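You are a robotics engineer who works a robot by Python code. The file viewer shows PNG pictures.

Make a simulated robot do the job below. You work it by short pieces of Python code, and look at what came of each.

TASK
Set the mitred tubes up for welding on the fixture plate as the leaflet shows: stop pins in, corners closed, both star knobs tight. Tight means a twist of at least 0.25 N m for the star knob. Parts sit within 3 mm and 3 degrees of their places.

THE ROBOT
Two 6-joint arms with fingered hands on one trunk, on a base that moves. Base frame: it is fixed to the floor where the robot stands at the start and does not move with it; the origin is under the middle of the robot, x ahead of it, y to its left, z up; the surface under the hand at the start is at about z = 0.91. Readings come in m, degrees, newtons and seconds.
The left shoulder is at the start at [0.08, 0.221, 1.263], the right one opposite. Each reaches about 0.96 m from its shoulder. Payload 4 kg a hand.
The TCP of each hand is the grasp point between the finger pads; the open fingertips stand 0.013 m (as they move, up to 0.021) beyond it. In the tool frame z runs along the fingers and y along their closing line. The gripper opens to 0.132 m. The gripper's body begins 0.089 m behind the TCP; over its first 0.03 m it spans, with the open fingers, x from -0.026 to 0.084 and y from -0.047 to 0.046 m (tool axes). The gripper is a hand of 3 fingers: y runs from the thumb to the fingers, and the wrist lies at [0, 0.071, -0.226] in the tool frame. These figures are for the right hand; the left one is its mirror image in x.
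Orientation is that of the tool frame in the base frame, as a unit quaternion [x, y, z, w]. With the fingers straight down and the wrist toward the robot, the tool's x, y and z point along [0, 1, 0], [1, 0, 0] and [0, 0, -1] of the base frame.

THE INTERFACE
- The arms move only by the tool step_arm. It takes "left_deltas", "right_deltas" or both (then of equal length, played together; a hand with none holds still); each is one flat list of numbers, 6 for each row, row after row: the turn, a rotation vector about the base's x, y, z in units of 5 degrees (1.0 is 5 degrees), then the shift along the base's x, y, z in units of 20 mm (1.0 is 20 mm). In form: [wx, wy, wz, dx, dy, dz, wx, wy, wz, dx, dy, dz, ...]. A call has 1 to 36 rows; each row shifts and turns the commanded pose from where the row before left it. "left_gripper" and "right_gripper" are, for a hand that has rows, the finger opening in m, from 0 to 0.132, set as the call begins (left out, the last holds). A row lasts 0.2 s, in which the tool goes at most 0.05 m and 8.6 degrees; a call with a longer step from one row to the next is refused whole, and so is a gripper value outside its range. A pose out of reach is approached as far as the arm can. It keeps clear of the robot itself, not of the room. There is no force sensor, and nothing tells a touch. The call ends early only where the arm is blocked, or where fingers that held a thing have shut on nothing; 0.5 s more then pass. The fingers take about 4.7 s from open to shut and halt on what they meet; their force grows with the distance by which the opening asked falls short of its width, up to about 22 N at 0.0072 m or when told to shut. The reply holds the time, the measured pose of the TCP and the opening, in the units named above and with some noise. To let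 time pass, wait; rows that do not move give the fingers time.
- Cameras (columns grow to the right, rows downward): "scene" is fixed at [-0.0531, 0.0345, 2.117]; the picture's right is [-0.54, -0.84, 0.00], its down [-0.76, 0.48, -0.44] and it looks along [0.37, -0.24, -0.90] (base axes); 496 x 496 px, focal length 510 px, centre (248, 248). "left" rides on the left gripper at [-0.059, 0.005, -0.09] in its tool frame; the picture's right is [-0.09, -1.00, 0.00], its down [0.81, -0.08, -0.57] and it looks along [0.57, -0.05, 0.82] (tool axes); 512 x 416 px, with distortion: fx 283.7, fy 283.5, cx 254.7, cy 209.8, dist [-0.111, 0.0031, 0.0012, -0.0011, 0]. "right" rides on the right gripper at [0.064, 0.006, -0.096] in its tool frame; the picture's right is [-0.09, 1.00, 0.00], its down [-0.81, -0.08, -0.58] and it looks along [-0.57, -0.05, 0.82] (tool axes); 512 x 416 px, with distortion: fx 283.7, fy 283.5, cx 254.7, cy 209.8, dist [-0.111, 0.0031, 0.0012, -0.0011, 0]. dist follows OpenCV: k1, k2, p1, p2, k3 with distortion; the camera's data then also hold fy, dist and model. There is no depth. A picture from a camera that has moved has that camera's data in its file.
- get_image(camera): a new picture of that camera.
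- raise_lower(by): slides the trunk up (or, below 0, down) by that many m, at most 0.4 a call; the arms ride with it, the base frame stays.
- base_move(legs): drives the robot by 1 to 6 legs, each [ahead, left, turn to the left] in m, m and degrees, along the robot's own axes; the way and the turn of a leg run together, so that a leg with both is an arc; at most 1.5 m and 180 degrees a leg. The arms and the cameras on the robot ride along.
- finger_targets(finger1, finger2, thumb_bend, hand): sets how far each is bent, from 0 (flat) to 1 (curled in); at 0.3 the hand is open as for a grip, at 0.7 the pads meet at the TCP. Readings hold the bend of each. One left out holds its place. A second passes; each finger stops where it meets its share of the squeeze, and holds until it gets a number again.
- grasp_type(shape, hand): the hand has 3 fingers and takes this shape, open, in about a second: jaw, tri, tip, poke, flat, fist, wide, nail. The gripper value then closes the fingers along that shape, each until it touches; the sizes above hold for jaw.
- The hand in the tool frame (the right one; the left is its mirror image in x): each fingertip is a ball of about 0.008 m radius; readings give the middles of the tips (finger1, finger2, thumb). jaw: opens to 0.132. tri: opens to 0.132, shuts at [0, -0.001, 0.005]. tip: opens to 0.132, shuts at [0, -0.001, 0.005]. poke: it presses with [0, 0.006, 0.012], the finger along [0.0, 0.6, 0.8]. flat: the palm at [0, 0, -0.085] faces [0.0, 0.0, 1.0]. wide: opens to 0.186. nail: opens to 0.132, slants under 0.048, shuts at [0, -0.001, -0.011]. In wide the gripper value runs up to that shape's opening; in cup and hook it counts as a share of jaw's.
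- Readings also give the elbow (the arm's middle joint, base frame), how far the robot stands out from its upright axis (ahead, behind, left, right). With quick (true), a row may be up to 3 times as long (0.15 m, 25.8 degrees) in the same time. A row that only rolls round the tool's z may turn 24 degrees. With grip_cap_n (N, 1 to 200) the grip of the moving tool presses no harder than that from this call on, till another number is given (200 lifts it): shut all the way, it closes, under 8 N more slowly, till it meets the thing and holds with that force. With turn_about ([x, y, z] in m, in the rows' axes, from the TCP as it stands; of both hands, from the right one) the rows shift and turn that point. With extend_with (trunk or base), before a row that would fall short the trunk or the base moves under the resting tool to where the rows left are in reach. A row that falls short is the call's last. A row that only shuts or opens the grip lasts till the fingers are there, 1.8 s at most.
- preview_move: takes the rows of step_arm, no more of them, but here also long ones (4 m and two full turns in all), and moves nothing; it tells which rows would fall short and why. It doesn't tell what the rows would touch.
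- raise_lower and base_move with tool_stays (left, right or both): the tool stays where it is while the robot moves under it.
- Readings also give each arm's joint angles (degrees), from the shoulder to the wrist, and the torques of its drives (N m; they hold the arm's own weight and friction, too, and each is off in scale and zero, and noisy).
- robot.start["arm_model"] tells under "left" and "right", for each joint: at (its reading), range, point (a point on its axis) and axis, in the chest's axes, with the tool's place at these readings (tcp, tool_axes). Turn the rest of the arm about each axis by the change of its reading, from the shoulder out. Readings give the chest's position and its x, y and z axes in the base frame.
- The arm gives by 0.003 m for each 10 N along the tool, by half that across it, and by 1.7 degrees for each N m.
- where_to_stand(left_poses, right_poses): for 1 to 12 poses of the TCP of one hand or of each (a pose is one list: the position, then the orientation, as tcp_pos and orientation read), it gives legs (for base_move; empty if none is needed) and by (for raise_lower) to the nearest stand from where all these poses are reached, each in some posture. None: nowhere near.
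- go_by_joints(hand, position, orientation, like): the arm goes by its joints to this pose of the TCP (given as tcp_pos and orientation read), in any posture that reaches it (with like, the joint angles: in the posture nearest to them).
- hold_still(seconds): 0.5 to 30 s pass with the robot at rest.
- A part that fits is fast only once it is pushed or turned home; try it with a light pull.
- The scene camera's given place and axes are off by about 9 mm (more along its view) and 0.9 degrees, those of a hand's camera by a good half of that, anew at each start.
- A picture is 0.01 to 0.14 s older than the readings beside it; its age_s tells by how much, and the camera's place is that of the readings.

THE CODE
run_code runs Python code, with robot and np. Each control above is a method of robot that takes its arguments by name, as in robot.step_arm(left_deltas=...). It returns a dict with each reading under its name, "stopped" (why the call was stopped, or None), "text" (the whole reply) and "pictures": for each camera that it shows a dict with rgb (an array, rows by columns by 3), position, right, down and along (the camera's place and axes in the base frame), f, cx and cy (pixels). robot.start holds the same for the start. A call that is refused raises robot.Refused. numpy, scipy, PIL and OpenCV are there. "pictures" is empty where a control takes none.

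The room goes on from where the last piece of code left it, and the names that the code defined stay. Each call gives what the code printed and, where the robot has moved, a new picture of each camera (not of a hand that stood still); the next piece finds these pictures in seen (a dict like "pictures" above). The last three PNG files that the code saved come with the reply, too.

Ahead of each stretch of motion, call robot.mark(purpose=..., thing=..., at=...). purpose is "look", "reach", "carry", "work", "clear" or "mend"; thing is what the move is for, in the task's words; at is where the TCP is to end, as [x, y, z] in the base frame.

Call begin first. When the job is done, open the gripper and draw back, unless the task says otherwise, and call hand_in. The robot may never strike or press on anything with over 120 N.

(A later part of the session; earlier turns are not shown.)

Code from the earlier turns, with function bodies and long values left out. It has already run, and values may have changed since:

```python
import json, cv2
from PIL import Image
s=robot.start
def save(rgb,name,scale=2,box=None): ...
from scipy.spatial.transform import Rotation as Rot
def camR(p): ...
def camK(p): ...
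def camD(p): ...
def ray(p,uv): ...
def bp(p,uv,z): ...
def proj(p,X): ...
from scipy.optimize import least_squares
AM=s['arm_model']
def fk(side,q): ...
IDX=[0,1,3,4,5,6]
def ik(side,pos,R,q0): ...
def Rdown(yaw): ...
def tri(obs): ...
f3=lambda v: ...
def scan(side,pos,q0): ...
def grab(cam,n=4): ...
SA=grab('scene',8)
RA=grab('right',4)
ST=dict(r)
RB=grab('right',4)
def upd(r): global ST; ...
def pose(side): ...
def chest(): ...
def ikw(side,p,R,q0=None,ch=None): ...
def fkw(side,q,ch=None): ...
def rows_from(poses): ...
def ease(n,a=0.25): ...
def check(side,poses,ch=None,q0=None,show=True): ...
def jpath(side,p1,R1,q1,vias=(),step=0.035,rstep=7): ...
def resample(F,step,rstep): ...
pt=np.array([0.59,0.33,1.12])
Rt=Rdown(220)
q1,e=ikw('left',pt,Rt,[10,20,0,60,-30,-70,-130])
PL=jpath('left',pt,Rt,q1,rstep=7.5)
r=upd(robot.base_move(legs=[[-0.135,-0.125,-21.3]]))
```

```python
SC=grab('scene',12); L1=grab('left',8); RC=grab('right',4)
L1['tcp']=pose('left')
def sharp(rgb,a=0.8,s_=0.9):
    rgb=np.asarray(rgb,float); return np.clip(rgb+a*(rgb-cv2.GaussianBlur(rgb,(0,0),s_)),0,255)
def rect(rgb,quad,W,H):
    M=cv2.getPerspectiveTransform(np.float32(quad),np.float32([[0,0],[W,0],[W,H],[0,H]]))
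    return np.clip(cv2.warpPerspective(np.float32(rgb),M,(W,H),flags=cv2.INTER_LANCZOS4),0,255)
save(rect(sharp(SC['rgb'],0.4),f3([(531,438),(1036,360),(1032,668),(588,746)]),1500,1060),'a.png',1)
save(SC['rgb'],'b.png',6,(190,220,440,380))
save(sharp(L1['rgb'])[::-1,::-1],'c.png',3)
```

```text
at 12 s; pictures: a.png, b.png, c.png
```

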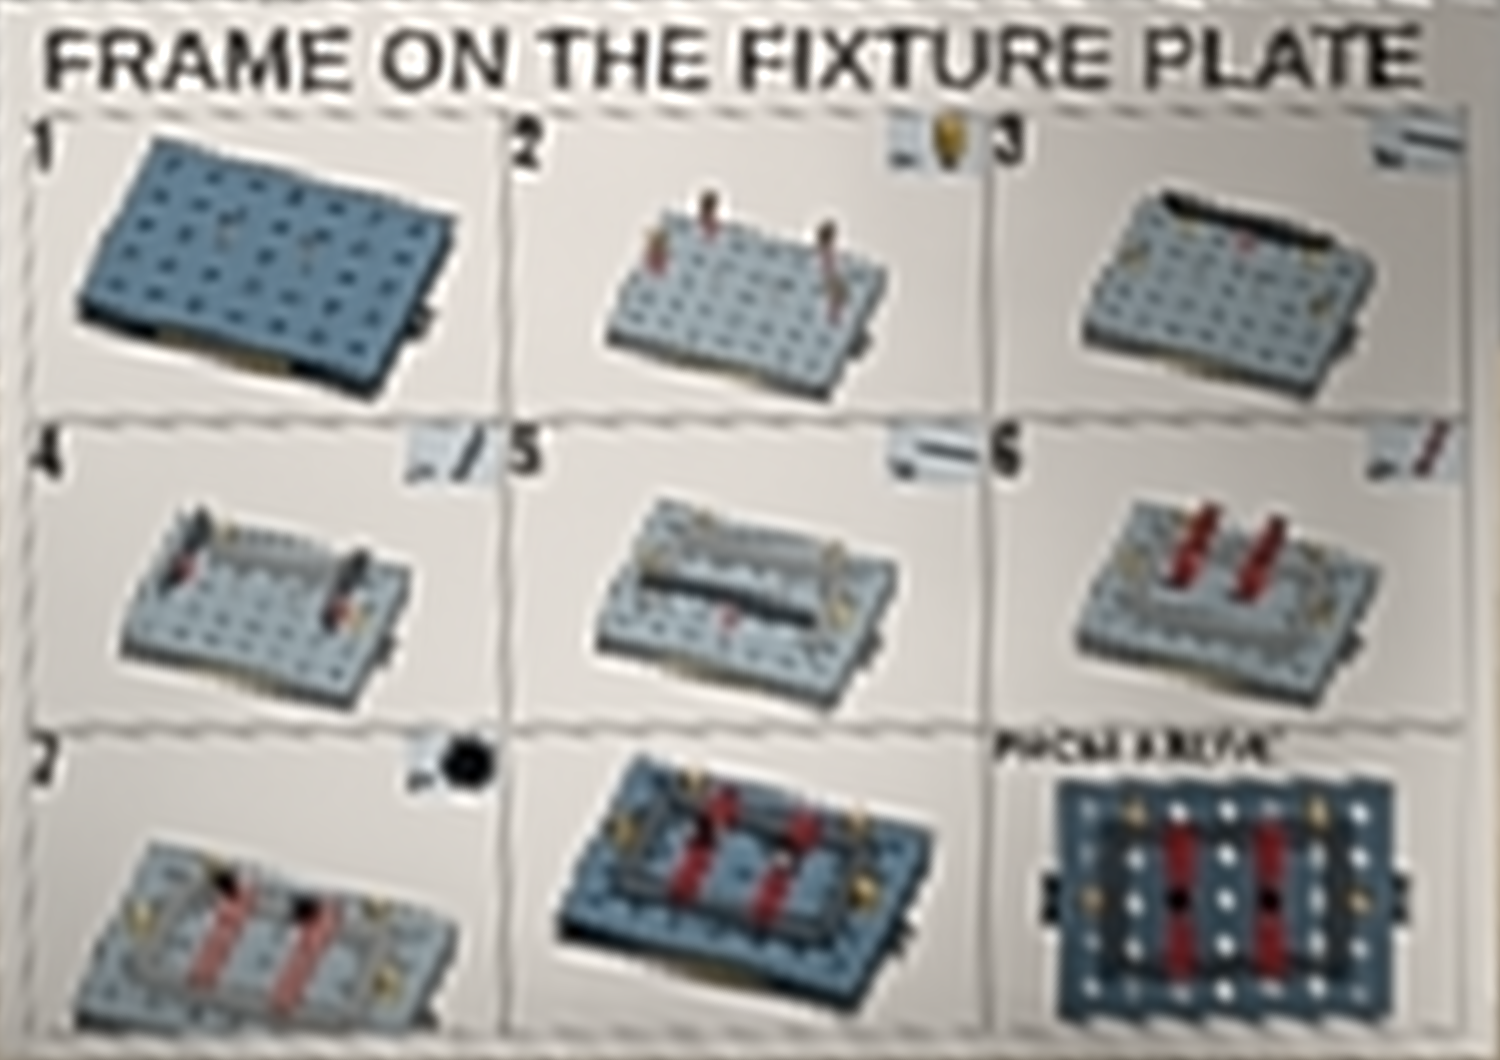

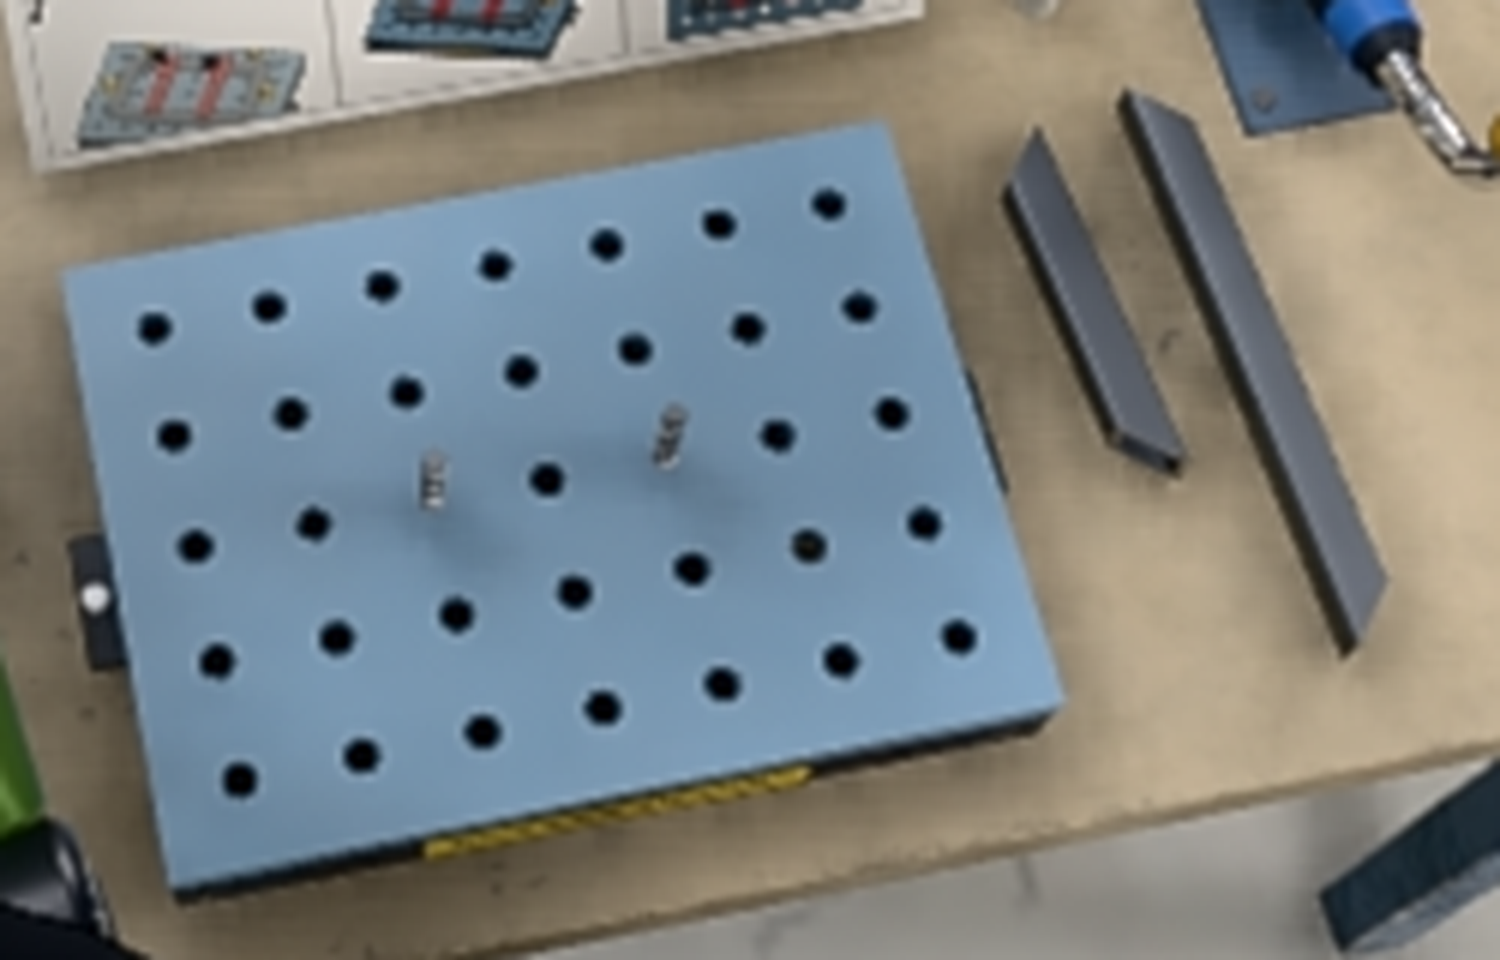

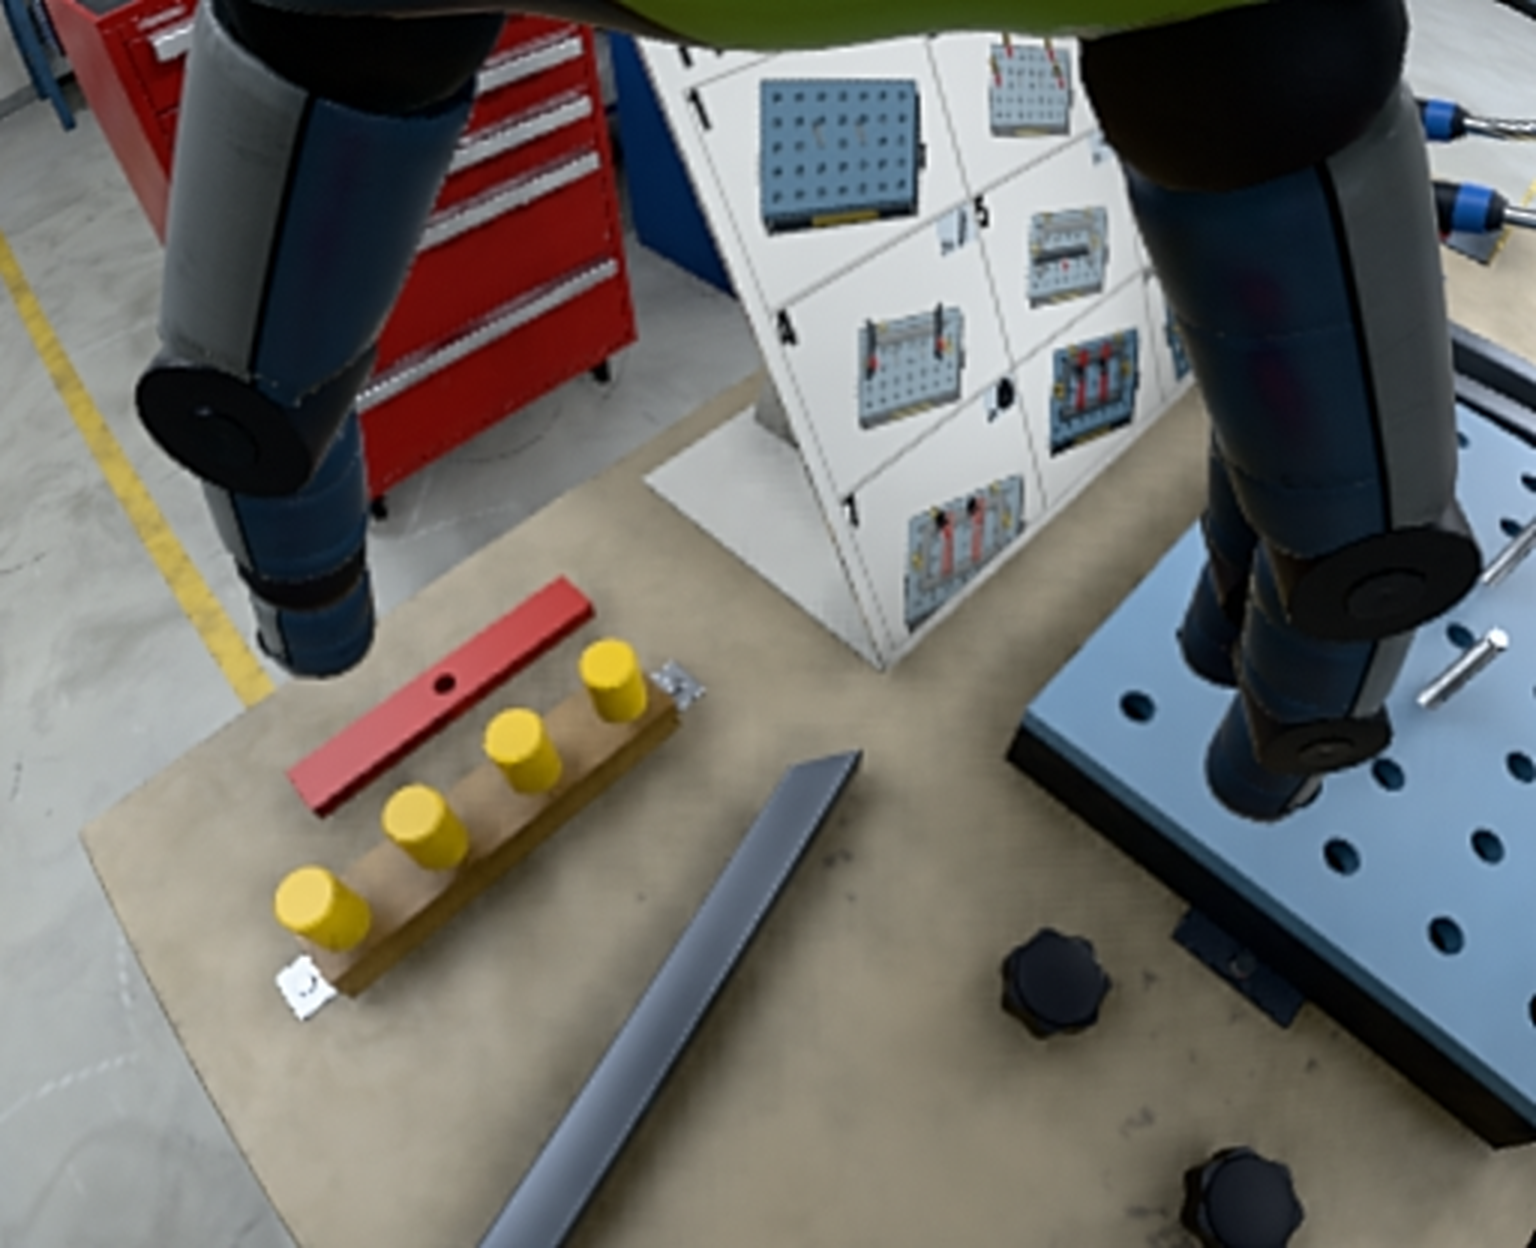

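```python
from scipy import ndimage as ndi
def gray(p): return np.asarray(p['rgb'],float).mean(2)
def blob(p,uv,rad,dark=True,ch=None):
    g=gray(p) if ch is None else ch
    H,W=g.shape; u,v=uv
    for it in range(3):
        if u<rad+1 or v<rad+1 or u>W-rad-2 or v>H-rad-2: return None
        yy,xx=np.mgrid[int(v-rad-1):int(v+rad+2),int(u-rad-1):int(u+rad+2)]
        d=np.hypot(xx-u,yy-v); w=g[yy,xx]*(1 if dark else -1)
        ring=w[(d>rad-1)&(d<=rad+.5)]; bg=np.median(ring); fg=w[d<rad].min()
        a=np.clip(((bg-w)/(bg-fg+1e-6)-0.2)/0.5,0,1)*(d<rad)
        if a.sum()<1: return None
        u,v=(a*xx).sum()/a.sum(),(a*yy).sum()/a.sum()
    return np.array([u,v]),a.sum(),(bg-ring.min())/(bg-fg+1e-6),bg-fg
PLT=np.array([0.277,-0.275,0.91,-21.5,0.05])
def Rz(a): return Rot.from_euler('z',a,degrees=True).as_matrix()
def W(U,V,Z=0.,plt=None):
    plt=PLT if plt is None else plt
    return plt[:3]+Rz(plt[3])@np.array([U,V,Z])
def Pl(X): return (np.asarray(X)-PLT[:3])@Rz(PLT[3])
HOLES=[(i,j) for i in range(5) for j in range(7) if (i,j) not in((2,2),(2,4))]
def hole(i,j,plt=None):
    plt=PLT if plt is None else plt
    return W((2-i)*plt[4],(3-j)*plt[4],0,plt)
CAL={'scene':np.zeros(6),'left':np.zeros(6),'right':np.zeros(6)}
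def cor(p,cal=None,own=None):
    c=(CAL[p['cam']] if cal is None else cal); o=p.get('own',np.zeros(6)) if own is None else own
    c=c+o
    R=camR(p); R2=R@cv2.Rodrigues(np.array(c[:3],float))[0]
    q=dict(p); q['position']=p['position']+R@c[3:]; q['right'],q['down'],q['along']=R2.T
    return q
def findholes(p,off=(0,0),k=1.6):
    q=cor(p); out={}
    for h in HOLES:
        X=hole(*h); uv=proj(q,X)+off; rp=q['f']*0.0062/np.linalg.norm(X-q['position'])
        if uv[0]<0: continue
        ring=proj(q,X+0.0062*np.c_[np.cos(np.arange(16)*np.pi/8),np.sin(np.arange(16)*np.pi/8),np.zeros(16)])
        if ring.min()<-100: continue
        rp=np.linalg.norm(ring-ring.mean(0),axis=1).max(); ar=cv2.contourArea(np.float32(ring))
        b=blob(p,uv,rp*k+1.5)
        if b and b[2]<0.25 and b[3]>35 and 0.7<b[1]/ar<1.5: out[h]=b[0]
    return out
SC['cam']='scene'
SC['holes']=findholes(SC); print(len(SC['holes']))
print(np.array([bp(SC,v,0.91) for v in SC['holes'].values()]).mean(0))
def overlay(p,pts,name,scale=3,box=None,lines=()):
    im=Image.fromarray(np.uint8(np.clip(p['rgb'],0,255)))
    box=box or (0,0,im.width,im.height); im=im.crop(box); im=np.array(im.resize((im.width*scale,im.height*scale),Image.BICUBIC))
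    tf=lambda uv:(np.atleast_2d(uv)-box[:2]+.5)*scale-.5
    for uv in pts:
        cv2.drawMarker(im,tuple(int(round(x)) for x in tf(uv)[0]),(255,0,255),cv2.MARKER_CROSS,9,1)
    for l in lines:
        if np.min(l)>-5e3: cv2.polylines(im,[np.int32(np.round(tf(l)*16))],False,(0,255,0),1,cv2.LINE_AA,4)
    if name: Image.fromarray(im).save(name)
    return im
PLT[:2]+=[-0.015,0.008]
overlay(L1,[proj(L1,hole(*h)) for h in HOLES],'a.png',2)
overlay(RB,[proj(RB,hole(*h)) for h in HOLES],'b.png',5,(180,0,380,100))
```

```text
33
[ 0.2781 -0.2751  0.91  ]
at 12 s; pictures: a.png, b.png
```

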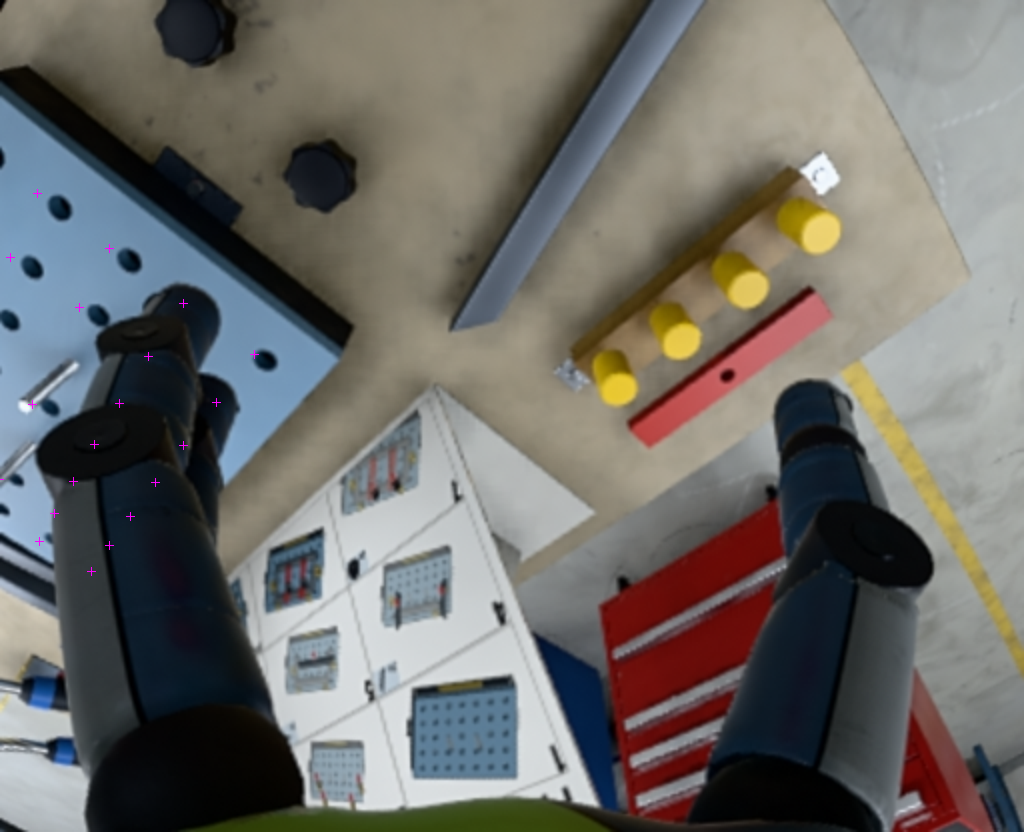

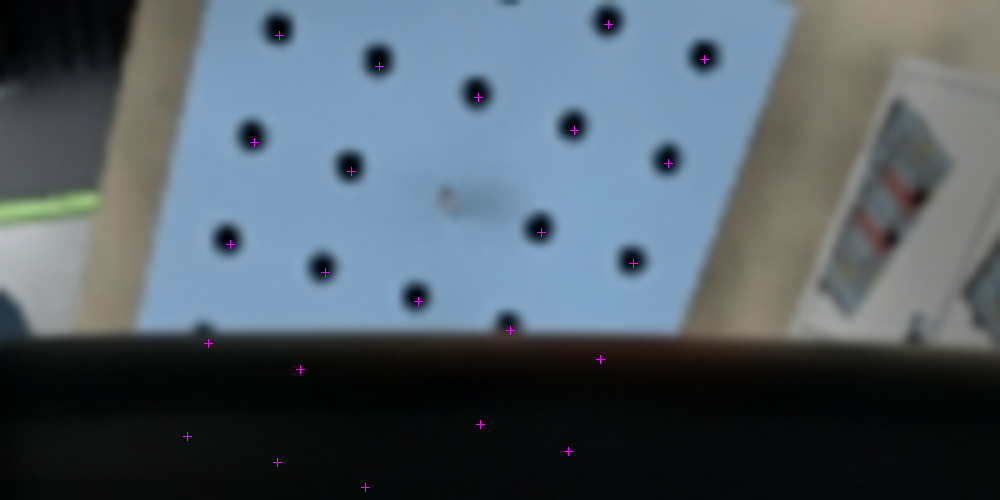

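```python
def px(xy,scale,org=(0,0)): return (np.array(xy,float)+.5)/scale-.5+np.array(org)
def pxr(xy,scale=3): return np.array([511,415])-px(xy,scale)
SC['pts']={k:px(v,6,(50,180)) for k,v in dict(pin1=(256,324),pin2=(369,304),pin3=(483,285),pin4=(593,265),bar1=(478,190),bFL=(80,141),leafBL=(874,413),pFL=(903,513),L1r=(770,467),k1=(762,730),k2=(755,968)).items()}
L1['pts']={k:pxr(v) for k,v in dict(pin1=(308,902),pin2=(413,817),pin3=(514,740),pin4=(609,668),bar1=(444,683),bFL=(80,833),leafBL=(884,670),pFL=(1026,711),L1r=(859,750),k1=(1057,981),k2=(1245,1203)).items()}
L1['holes']={}
for h,v in {(0,0):(265,359),(2,0):(129,260),(3,0):(59,207),(2,1):(98,314),(3,1):(32,266),(3,2):(9,320)}.items():
    b=blob(L1,px(v,2),9.5)
    L1['holes'][h]=b[0] if b and b[2]<0.25 else px(v,2)
for p in (RA,RB,RC): p['holes']=findholes(p); p['pts']={}; print(len(p['holes']))
RA['pre']=RB['pre']=True
PICS=[SC,L1,RA,RB,RC]; PTS={}; ODO=np.zeros(3)
def BA(verbose=True):
    global PLT,ODO
    names=sorted({k for p in PICS for k in p.get('pts',{}) if sum(k in q.get('pts',{}) for q in PICS)>1})
    for k in names:
        if k not in PTS: PTS[k]=tri([(cor(p),p['pts'][k]) for p in PICS if k in p.get('pts',{})])
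    x0=np.r_[PLT,CAL['scene'],CAL['left'],CAL['right'],ODO,np.concatenate([p.get('own',np.zeros(6)) for p in PICS]),np.concatenate([PTS[k] for k in names])]
    n=len(PICS)
    def un(x):
        return x[:5],{'scene':x[5:11],'left':x[11:17],'right':x[17:23]},x[23:26],x[26:26+6*n].reshape(n,6),dict(zip(names,x[26+6*n:].reshape(-1,3)))
    d=np.radians
    def res(x,parts=False):
        plt,cal,odo,own,P=un(x); out=[]; Rp=Rz(plt[3])
        for p,o in zip(PICS,own):
            q=cor(p,cal[p['cam']],o)
            X=[plt[:3]+Rp@np.array([(2-i)*plt[4],(3-j)*plt[4],0]) for i,j in p['holes']]; uv=list(p['holes'].values()); sg=[0.12 if p['cam']=='scene' else 0.3]*len(X)
            for k,v in p.get('pts',{}).items():
                if k in P: X.append(P[k]);uv.append(v);sg.append(0.3 if p['cam']=='scene' else 0.6)
            X=np.array(X)
            if p.get('pre'): X=X@Rz(odo[2]).T+np.r_[odo[:2],0]
            e=np.atleast_2d(proj(q,X))-np.array(uv)
            out.append(e if parts else (e/np.array(sg)[:,None]).ravel())
        if parts: return out
        out+=[cal['scene']/np.r_[[d(.6)]*3,.006,.006,.012],cal['left']/np.r_[[d(.35)]*3,[.003]*3],cal['right']/np.r_[[d(.35)]*3,[.003]*3],odo/[.008,.008,1.],(own/np.r_[[d(.12)]*3,[.0005]*3]).ravel(),[(plt[4]-.05)/2e-5,(plt[2]-.91)/.01]]
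        return np.concatenate(out)
    r=least_squares(res,x0,x_scale='jac',loss='soft_l1',f_scale=2.5)
    PLT,cal,ODO,own,P=un(r.x); CAL.update(cal); PTS.update(P)
    for p,o in zip(PICS,own): p['own']=o
    sd=np.sqrt(np.diag(np.linalg.inv(r.jac.T@r.jac)))
    print('PLT',PLT,'sd',sd[:4],'odo',ODO)
    for i,k in enumerate(CAL): print(k,np.degrees(CAL[k][:3]).round(2),(CAL[k][3:]*1e3).round(1),'sd',np.degrees(sd[5+6*i:8+6*i]).round(2),(sd[8+6*i:11+6*i]*1e3).round(1))
    print('rms',[round(float(np.sqrt((e**2).mean())),2) for e in res(r.x,True)])
    print('own last',np.degrees(own[-1,:3]).round(2),(own[-1,3:]*1e3).round(1))
    if verbose:
        for k in names: print(k,PTS[k],Pl(PTS[k]))
BA()
```

```text
3
12
1
PLT [  0.2637  -0.2734   0.903  -21.6711   0.05  ] sd [0.0028 0.0033 0.0037 0.2844] odo [ 0.0005  0.0032 -0.1597]
scene [-0.42  0.52  0.29] [-5.6  4.  -2.9] sd [0.17 0.19 0.28] [3.7 3.5 4. ]
left [0.16 0.22 0.24] [ -0.3   2.4 -12.3] sd [0.27 0.22 0.25] [2.5 2.7 4.4]
right [-0.19  0.1   0.09] [ 2.4 -1.4  9.8] sd [0.22 0.27 0.29] [2.8 2.6 4.2]
rms [0.07, 0.22, 0.13, 0.06, 0.05]
own last [-0.04  0.04  0.04] [0.1 0.  0. ]
L1r [ 0.5196 -0.1183  0.8743] [ 0.1806  0.2386 -0.0286]
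bFL [0.8591 0.0706 0.8493] [ 0.4263  0.5395 -0.0537]
bar1 [ 0.7208 -0.075   0.8674] [ 0.3515  0.3531 -0.0356]
k1 [ 0.4126 -0.0532  0.8759] [ 0.0571  0.2596 -0.0271]
k2 [0.3246 0.0005 0.8736] [-0.0446  0.277  -0.0294]
leafBL [ 0.525  -0.1735  0.8576] [ 0.2059  0.1893 -0.0454]
pFL [ 0.457  -0.1521  0.8998] [ 0.1348  0.1841 -0.0032]
pin1 [0.7074 0.0427 0.8762] [ 0.2956  0.4576 -0.0268]
pin2 [ 0.6707 -0.0037  0.9062] [0.2786 0.4009 0.0032]
pin3 [ 0.6521 -0.0507  0.905 ] [0.2787 0.3504 0.002 ]
pin4 [ 0.6308 -0.0959  0.9101] [0.2756 0.3005 0.0071]
at 12 s; pictures: none, as the robot has not moved
```

```python
def sphere_outline(q,C,rad):
    d=C-q['position']; L=np.linalg.norm(d); d/=L
    a=np.cross(d,[0.3,0.5,0.8]); a/=np.linalg.norm(a); b=np.cross(d,a); t=np.linspace(0,2*np.pi,40)
    return proj(q,C-d*rad*rad/L+rad*np.sqrt(1-(rad/L)**2)*(np.cos(t)[:,None]*a+np.sin(t)[:,None]*b))
MNT={}
for p,sd,nm in((L1,'left','a.png'),(RC,'right','b.png')):
    P,R=pose(sd); q=cor(p)
    MNT[sd]=(R.T@(p['position']-P),R.T@camR(p)); print(MNT[sd])
    pp=dict(p); pp['rgb']=255*(p['rgb']/255)**0.55
    overlay(pp,[proj(q,P)],nm,3,lines=[sphere_outline(q,P+R@np.array(t),0.008) for t in ST[sd+'_fingertips']])
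```

```text
(array([-0.0597,  0.0061, -0.0897]), array([[-0.0927,  0.8133,  0.5744],
       [-0.9957, -0.0762, -0.0529],
       [ 0.0007, -0.5768,  0.8169]]))
(array([ 0.0638,  0.0072, -0.0947]), array([[-0.0922, -0.8164, -0.5701],
       [ 0.9957, -0.076 , -0.0522],
       [-0.0007, -0.5725,  0.8199]]))
at 12 s; pictures: a.png, b.png
```

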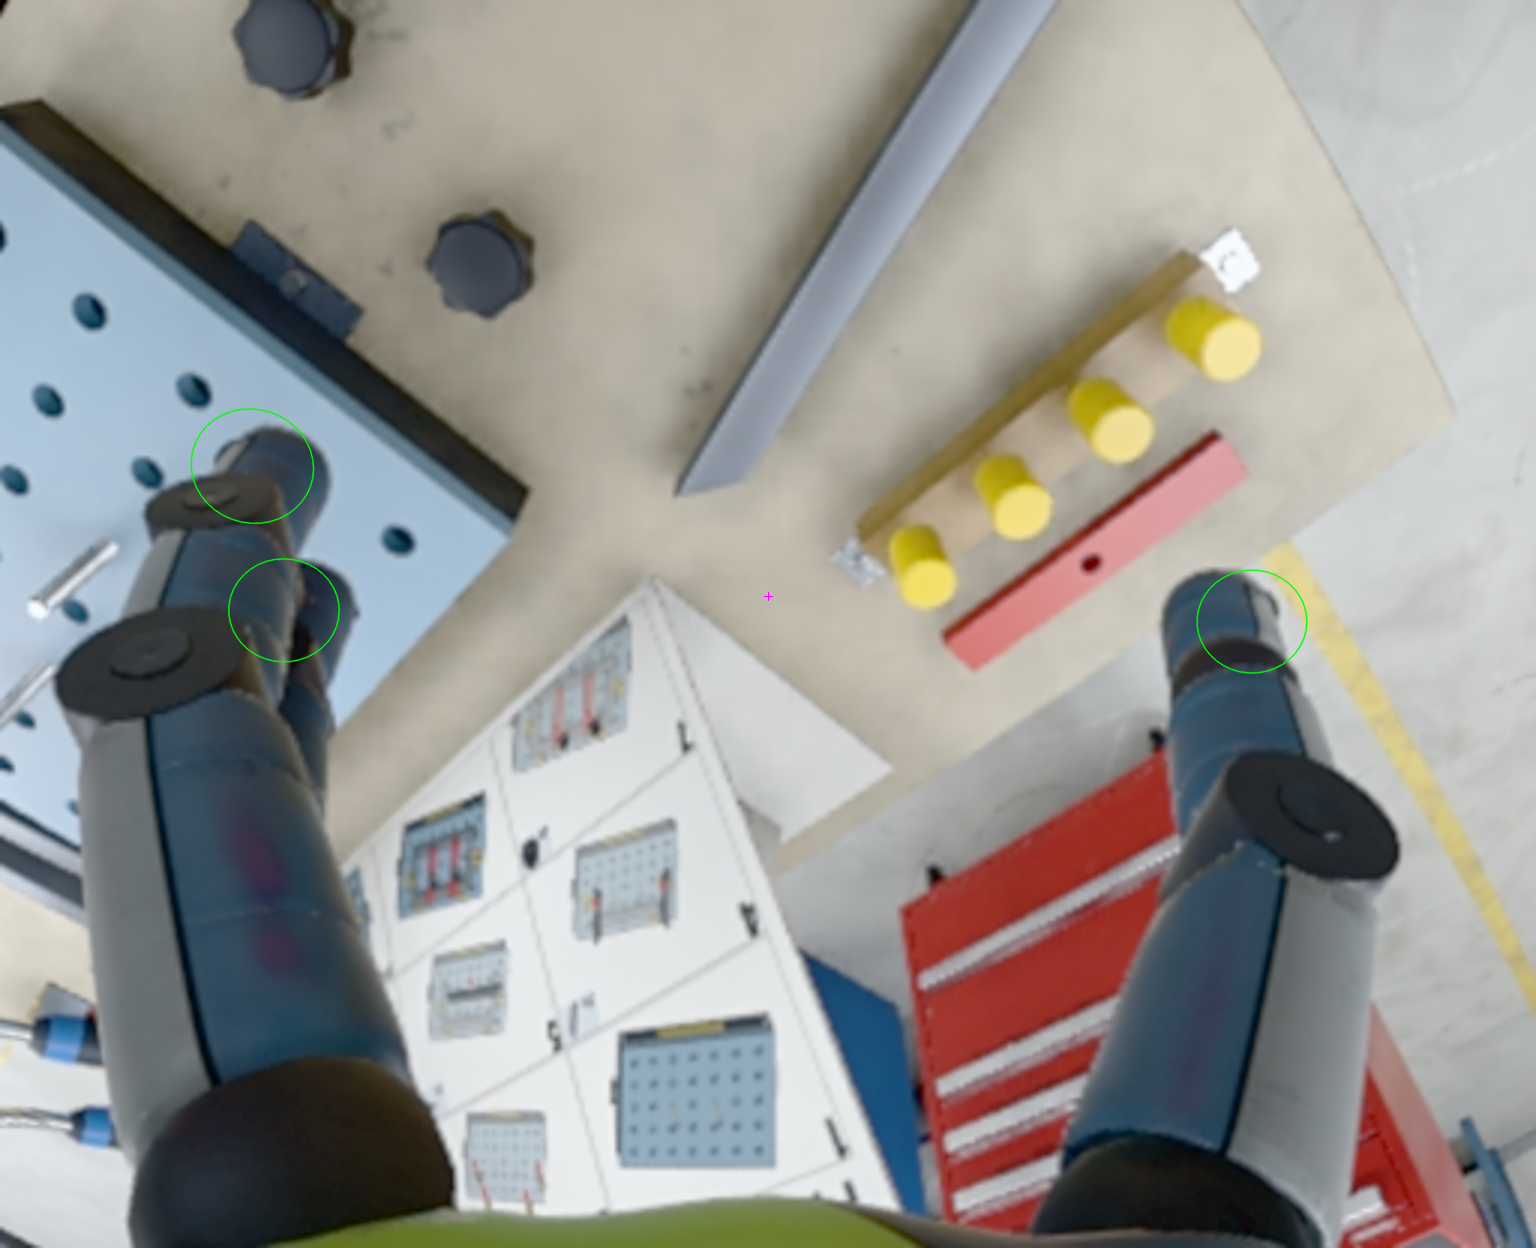

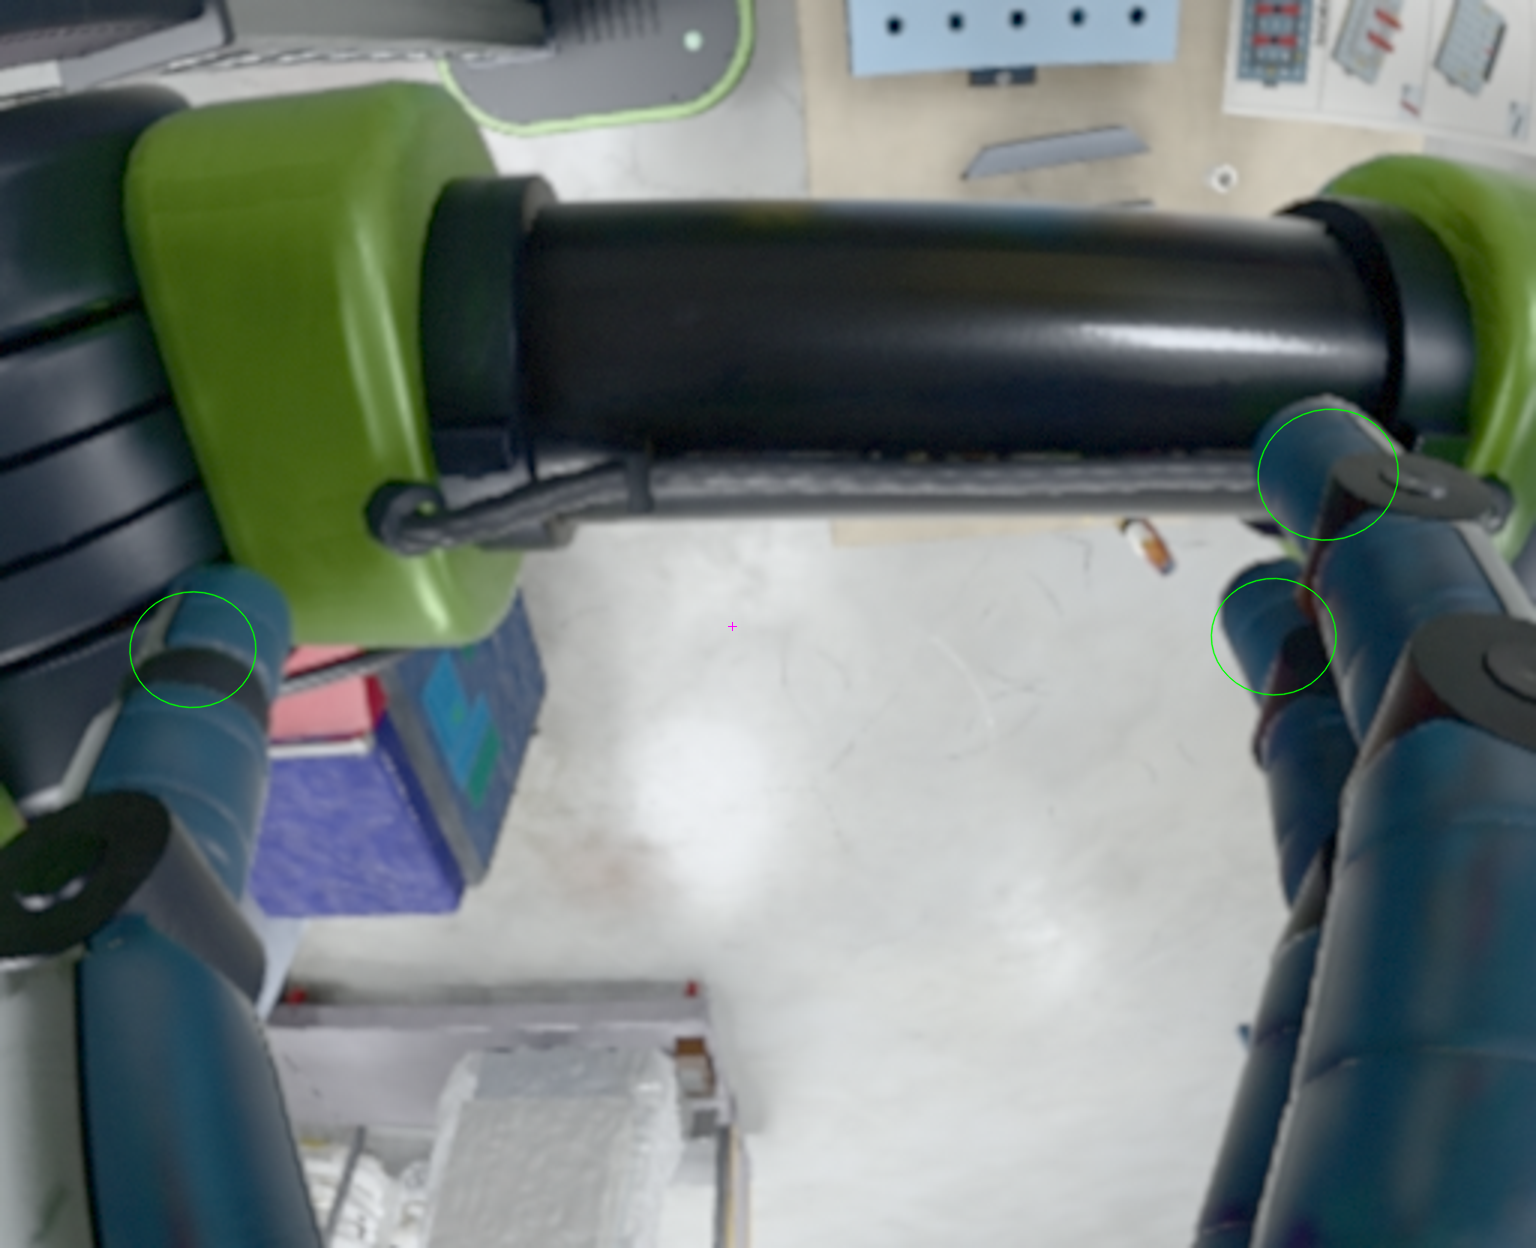

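```python
FS={'scene':0.,'left':0.,'right':0.}
TIPS=[]
for p,sd,uv in((L1,'left',[(272,482),(305,613),(1220,622)]),(RC,'right',[(1322,463),(1281,617),(226,622)])):
    TIPS.append((sd,np.array(ST[sd+'_fingertips']),px(uv,3),2.5))
MS={'left':[],'right':[]}
def addm(sd,p,P,R): MS[sd].append((R.T@(p['position']-P),R.T@camR(p)))
for sd in('left','right'): addm(sd,s['pictures'][sd],np.array(s[sd+'_tcp_pos']),Rot.from_quat(s[sd+'_orientation']).as_matrix()); MS[sd].append(MNT[sd])
print(MS['left'][0],MS['right'][0])
def toolcam(sd):
    p={k:v for k,v in s['pictures'][sd].items() if k!='rgb'}; p['cam']=sd
    p['position']=np.array([-0.059,0.005,-0.09] if sd=='left' else [0.064,0.006,-0.096])
    p['right'],p['down'],p['along']=Rot.from_matrix(np.array([m[1] for m in MS[sd]])).mean().as_matrix().T
    return p
def cor(p,cal=None,own=None,fs=None):
    c=(CAL[p['cam']] if cal is None else cal); o=p.get('own',np.zeros(6)) if own is None else own
    c=c+o; fs=FS[p['cam']] if fs is None else fs
    R=camR(p); R2=R@cv2.Rodrigues(np.array(c[:3],float))[0]
    q=dict(p); q['position']=p['position']+R@c[3:]; q['right'],q['down'],q['along']=R2.T
    q['fy']=p.get('fy',p['f'])*(1+fs); q['f']=p['f']*(1+fs)
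    return q
def BA(verbose=True):
    global PLT,ODO
    names=sorted({k for p in PICS for k in p.get('pts',{}) if sum(k in q.get('pts',{}) for q in PICS)>1})
    for k in names:
        if k not in PTS: PTS[k]=tri([(cor(p),p['pts'][k]) for p in PICS if k in p.get('pts',{})])
    x0=np.r_[PLT,CAL['scene'],CAL['left'],CAL['right'],ODO,list(FS.values()),np.concatenate([p.get('own',np.zeros(6)) for p in PICS]),np.concatenate([PTS[k] for k in names])]
    n=len(PICS); TC={sd:toolcam(sd) for sd in('left','right')}
    def un(x):
        return x[:5],{'scene':x[5:11],'left':x[11:17],'right':x[17:23]},x[23:26],dict(zip(FS,x[26:29])),x[29:29+6*n].reshape(n,6),dict(zip(names,x[29+6*n:].reshape(-1,3)))
    d=np.radians; cache={}
    def res(x,parts=False):
        plt,cal,odo,fs,own,P=un(x); out=[]; Rp=Rz(plt[3])
        for ip,(p,o) in enumerate(zip(PICS,own)):
            ks=[k for k in p.get('pts',{}) if k in P]
            key=(ip,parts,np.r_[plt,cal[p['cam']],odo,fs[p['cam']],o,np.ravel([P[k] for k in ks])].tobytes())
            if key not in cache:
                q=cor(p,cal[p['cam']],o,fs[p['cam']])
                X=[plt[:3]+Rp@np.array([(2-i)*plt[4],(3-j)*plt[4],0]) for i,j in p['holes']]; uv=list(p['holes'].values()); sg=[0.12 if p['cam']=='scene' else 0.3]*len(X)
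                for k in ks: X.append(P[k]);uv.append(p['pts'][k]);sg.append(0.3 if p['cam']=='scene' else 0.6)
                X=np.array(X)
                if p.get('pre'): X=X@Rz(odo[2]).T+np.r_[odo[:2],0]
                e=np.atleast_2d(proj(q,X))-np.array(uv)
                cache[key]=e if parts else (e/np.array(sg)[:,None]).ravel()
            out.append(cache[key])
        for sd,X,uv,sg in TIPS:
            e=proj(cor(TC[sd],cal[sd],np.zeros(6),fs[sd]),X)-uv; out.append(e if parts else e.ravel()/sg)
        if parts: return out
        out+=[cal['scene']/np.r_[[d(.6)]*3,.007,.007,.02],cal['left']/np.r_[[d(.4)]*3,.004,.004,.012],cal['right']/np.r_[[d(.4)]*3,.004,.004,.012],odo/[.008,.008,1.],(own/np.r_[[d(.12)]*3,[.0006]*3]).ravel(),[(plt[4]-.05)/2e-5,(plt[2]-.91)/.01],x[26:29]/0.005]
        return np.concatenate(out)
    r=least_squares(res,x0,x_scale='jac',loss='soft_l1',f_scale=2.5,max_nfev=25)
    PLT,cal,ODO,fs,own,P=un(r.x); CAL.update(cal); PTS.update(P); FS.update(fs)
    for p,o in zip(PICS,own): p['own']=o
    sd=np.sqrt(np.diag(np.linalg.inv(r.jac.T@r.jac)))
    print('PLT',PLT,'sd',sd[:4],'odo',ODO,'fs',np.array(list(FS.values())))
    for i,k in enumerate(CAL): print(k,np.degrees(CAL[k][:3]).round(2),(CAL[k][3:]*1e3).round(1),'sd',np.degrees(sd[5+6*i:8+6*i]).round(2),(sd[8+6*i:11+6*i]*1e3).round(1))
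    print('rms',[round(float(np.sqrt((e**2).mean())),2) for e in res(r.x,True)])
    print('own last',np.degrees(own[-1,:3]).round(2),(own[-1,3:]*1e3).round(1))
    if verbose:
        for k in names: print(k,PTS[k],Pl(PTS[k]))
BA(False)
def look(sd,n=5):
    p=grab(sd,n); p['holes']={}; p['pts']={}
    if sd!='scene':
        p['tcp']=pose(sd); addm(sd,p,*p['tcp']); p['tips']=np.array(ST[sd+'_fingertips'])
    return p
robot.mark(purpose='reach',thing='stop pin',at=[0.62,-0.09,0.92])
r=upd(robot.raise_lower(by=-0.11)); print(r['left_tcp_pos'],r['chest position'])
L2=look('left'); save(L2['rgb'],'a.png',3)
```

```text
(array([-0.0596,  0.0062, -0.0921]), array([[-0.0929,  0.8141,  0.5733],
       [-0.9957, -0.075 , -0.0549],
       [-0.0017, -0.5759,  0.8175]])) (array([ 0.0659,  0.0064, -0.0968]), array([[-0.0928, -0.8147, -0.5724],
       [ 0.9957, -0.0761, -0.053 ],
       [-0.0004, -0.5749,  0.8182]]))
PLT [  0.2621  -0.2692   0.9075 -21.5733   0.05  ] sd [0.0015 0.0017 0.0014 0.2534] odo [ 0.0001  0.0004 -0.1186] fs [-0.0017  0.0021 -0.0004]
scene [-0.4   0.44  0.21] [-6.5  5.8 -6.7] sd [0.17 0.19 0.25] [3.4 3.1 6. ]
left [0.19 0.33 0.21] [ -0.8   1.2 -20.3] sd [0.29 0.23 0.22] [1.  1.  1.5]
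right [-0.02  0.1  -0.08] [1.1 1.1 7.3] sd [0.19 0.27 0.25] [1.  0.8 1.2]
rms [0.06, 0.21, 0.06, 0.07, 0.02, 0.83, 1.34]
own last [-0.01  0.02  0.02] [0.1 0.  0. ]
[0.5134, -0.0057, 1.0118] [-0.1524, -0.0947, 1.4514]
at 14 s; pictures: scene, right, left, a.png
```

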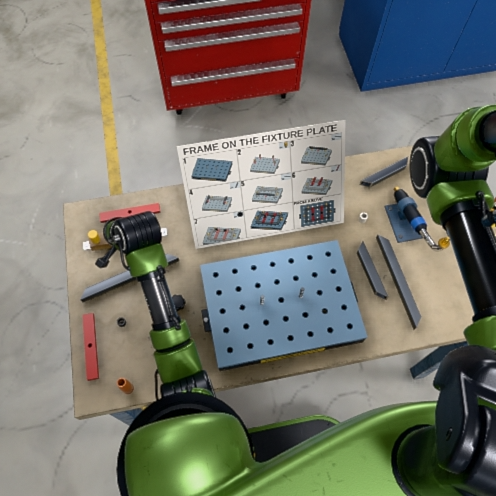

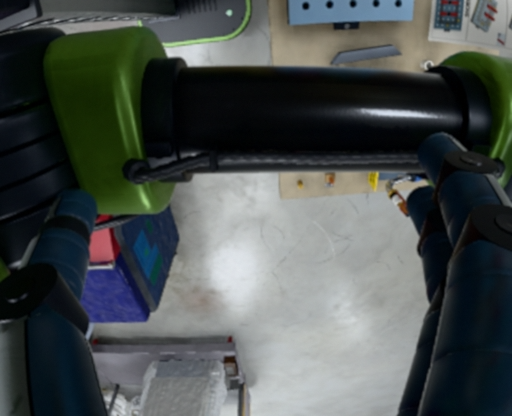

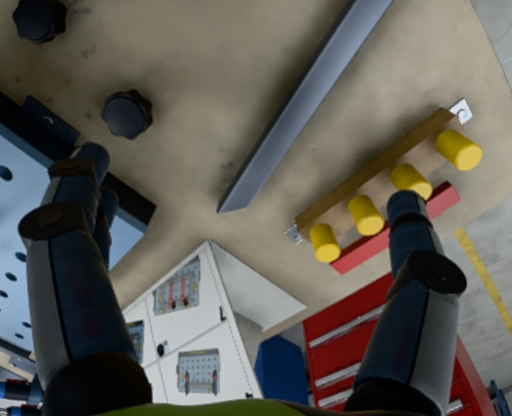

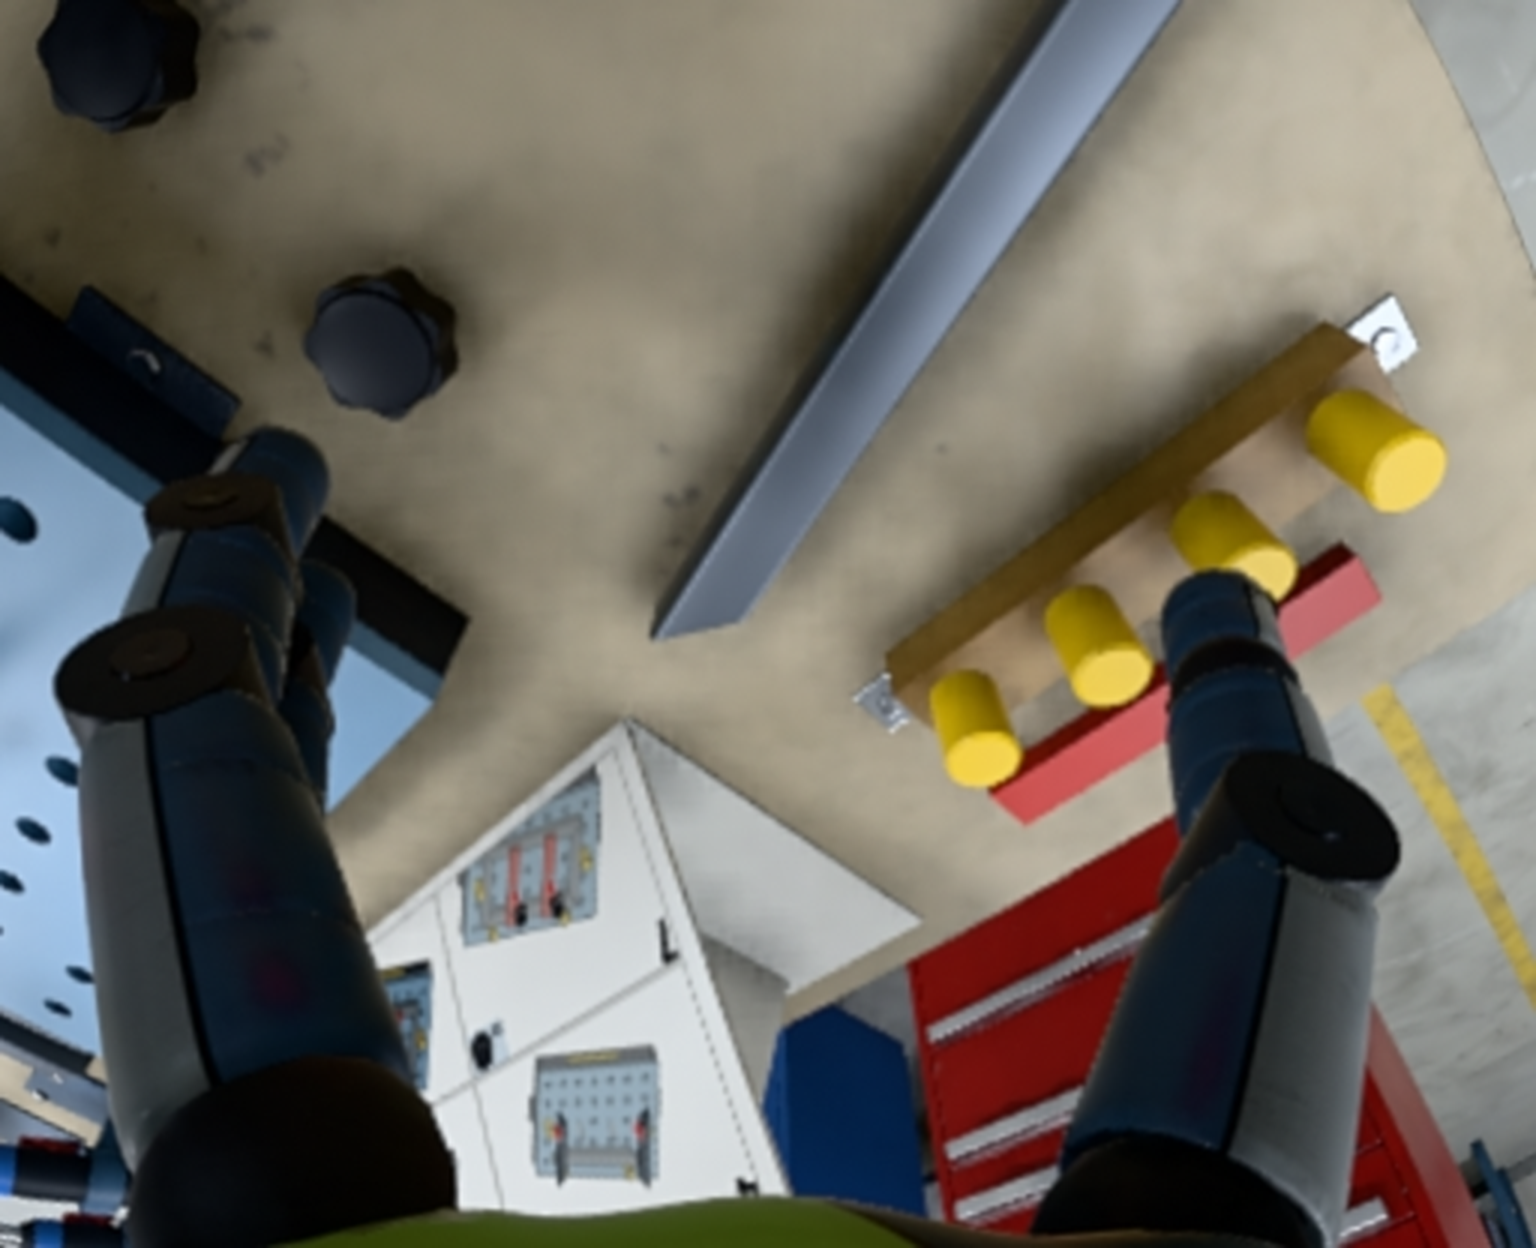

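```python
L2['pts']={k:px(v,3) for k,v in dict(pin1=(1407,471),pin3=(1114,675),pin4=(984,759),leafBL=(627,718),pFL=(434,702),pFLb=(470,620),L1r=(653,640),L1r2=(742,621),k1=(374,351),rackL=(1324,321),rackR=(886,654),foot=(921,920),b1a=(1383,597),b1b=(1026,825),tabL=(1392,292)).items()}
L1['pts'].update({k:px(v,3) for k,v in dict(pFLb=(528,490),L1r2=(746,481),rackL=(1185,250),rackR=(856,526),foot=(892,768),b1a=(1249,474),b1b=(972,672),tabL=(1234,227)).items()})
SC['pts'].update({k:px(v,6,(50,180)) for k,v in dict(rackL=(251,425),rackR=(657,352),b1a=(296,201),b1b=(655,139),tabL=(203,422),L1r2=(702,443)).items()})
L2['holes']={(2,0):px((16,519),3)}
RD=look('right',3)
PICS.append(L2); BA()
print({h:proj(cor(L2),hole(*h))*3 for h in HOLES if 0<proj(cor(L2),hole(*h))[0]<35})
```

```text
PLT [  0.2628  -0.2693   0.9081 -21.6177   0.05  ] sd [0.0014 0.0015 0.0013 0.2406] odo [-0.0005  0.0006 -0.0831] fs [-0.0022  0.0019 -0.0013]
scene [-0.36  0.43  0.26] [-6.3  5.8 -6.5] sd [0.17 0.18 0.24] [3.3 3.  6. ]
left [0.17 0.21 0.17] [ -0.4   1.1 -20.1] sd [0.24 0.21 0.21] [1.  0.9 1.4]
right [-0.02  0.14 -0.05] [0.9 1.  7.3] sd [0.19 0.27 0.24] [1.  0.8 1.2]
rms [0.11, 0.42, 0.05, 0.07, 0.03, 0.27, 0.88, 1.37]
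own last [ 0.04 -0.09 -0.02] [-0.2 -0.4 -0.1]
L1r [ 0.5181 -0.1136  0.8816] [ 0.18    0.2388 -0.0265]
L1r2 [ 0.5434 -0.0934  0.8832] [ 0.1961  0.2669 -0.0249]
b1a [0.7629 0.0031 0.8701] [ 0.3646  0.4375 -0.038 ]
b1b [ 0.702  -0.1539  0.8689] [ 0.3658  0.2691 -0.0392]
bFL [0.8625 0.0757 0.8493] [ 0.4305  0.5417 -0.0588]
bar1 [ 0.7199 -0.0704  0.8725] [ 0.3517  0.3533 -0.0356]
foot [ 0.703  -0.2438  0.8571] [ 0.3998  0.1859 -0.051 ]
k1 [ 0.4112 -0.0489  0.8827] [ 0.0567  0.2596 -0.0254]
k2 [0.3233 0.0047 0.8792] [-0.0447  0.277  -0.0289]
leafBL [ 0.5242 -0.1691  0.8618] [ 0.2061  0.1894 -0.0463]
pFL [ 0.4559 -0.1477  0.9066] [ 0.1347  0.1842 -0.0015]
pFLb [ 0.4546 -0.1492  0.8582] [ 0.1341  0.1823 -0.0499]
pin1 [0.6824 0.048  0.9193] [0.2732 0.4496 0.0112]
pin2 [0.6691 0.001  0.9119] [0.2782 0.401  0.0038]
pin3 [ 0.6476 -0.045   0.9171] [0.2751 0.3503 0.009 ]
pin4 [ 0.6286 -0.091   0.9175] [0.2744 0.3006 0.0094]
rackL [0.6805 0.0718 0.8501] [ 0.2627  0.471  -0.058 ]
rackR [ 0.6058 -0.1016  0.8603] [ 0.2571  0.2822 -0.0479]
tabL [0.6888 0.0896 0.8597] [ 0.2639  0.4906 -0.0484]
{(0, 5): array([ 80.5791, 974.5243]), (0, 6): array([  57.2752, 1007.6855]), (1, 1): array([104.6017, 698.564 ]), (1, 2): array([ 64.9705, 769.9467]), (1, 3): array([ 33.3198, 829.958 ]), (1, 4): array([  7.9138, 880.7021]), (2, 0): array([ 14.8101, 518.4044])}
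at 14 s; pictures: none, as the robot has not moved
```

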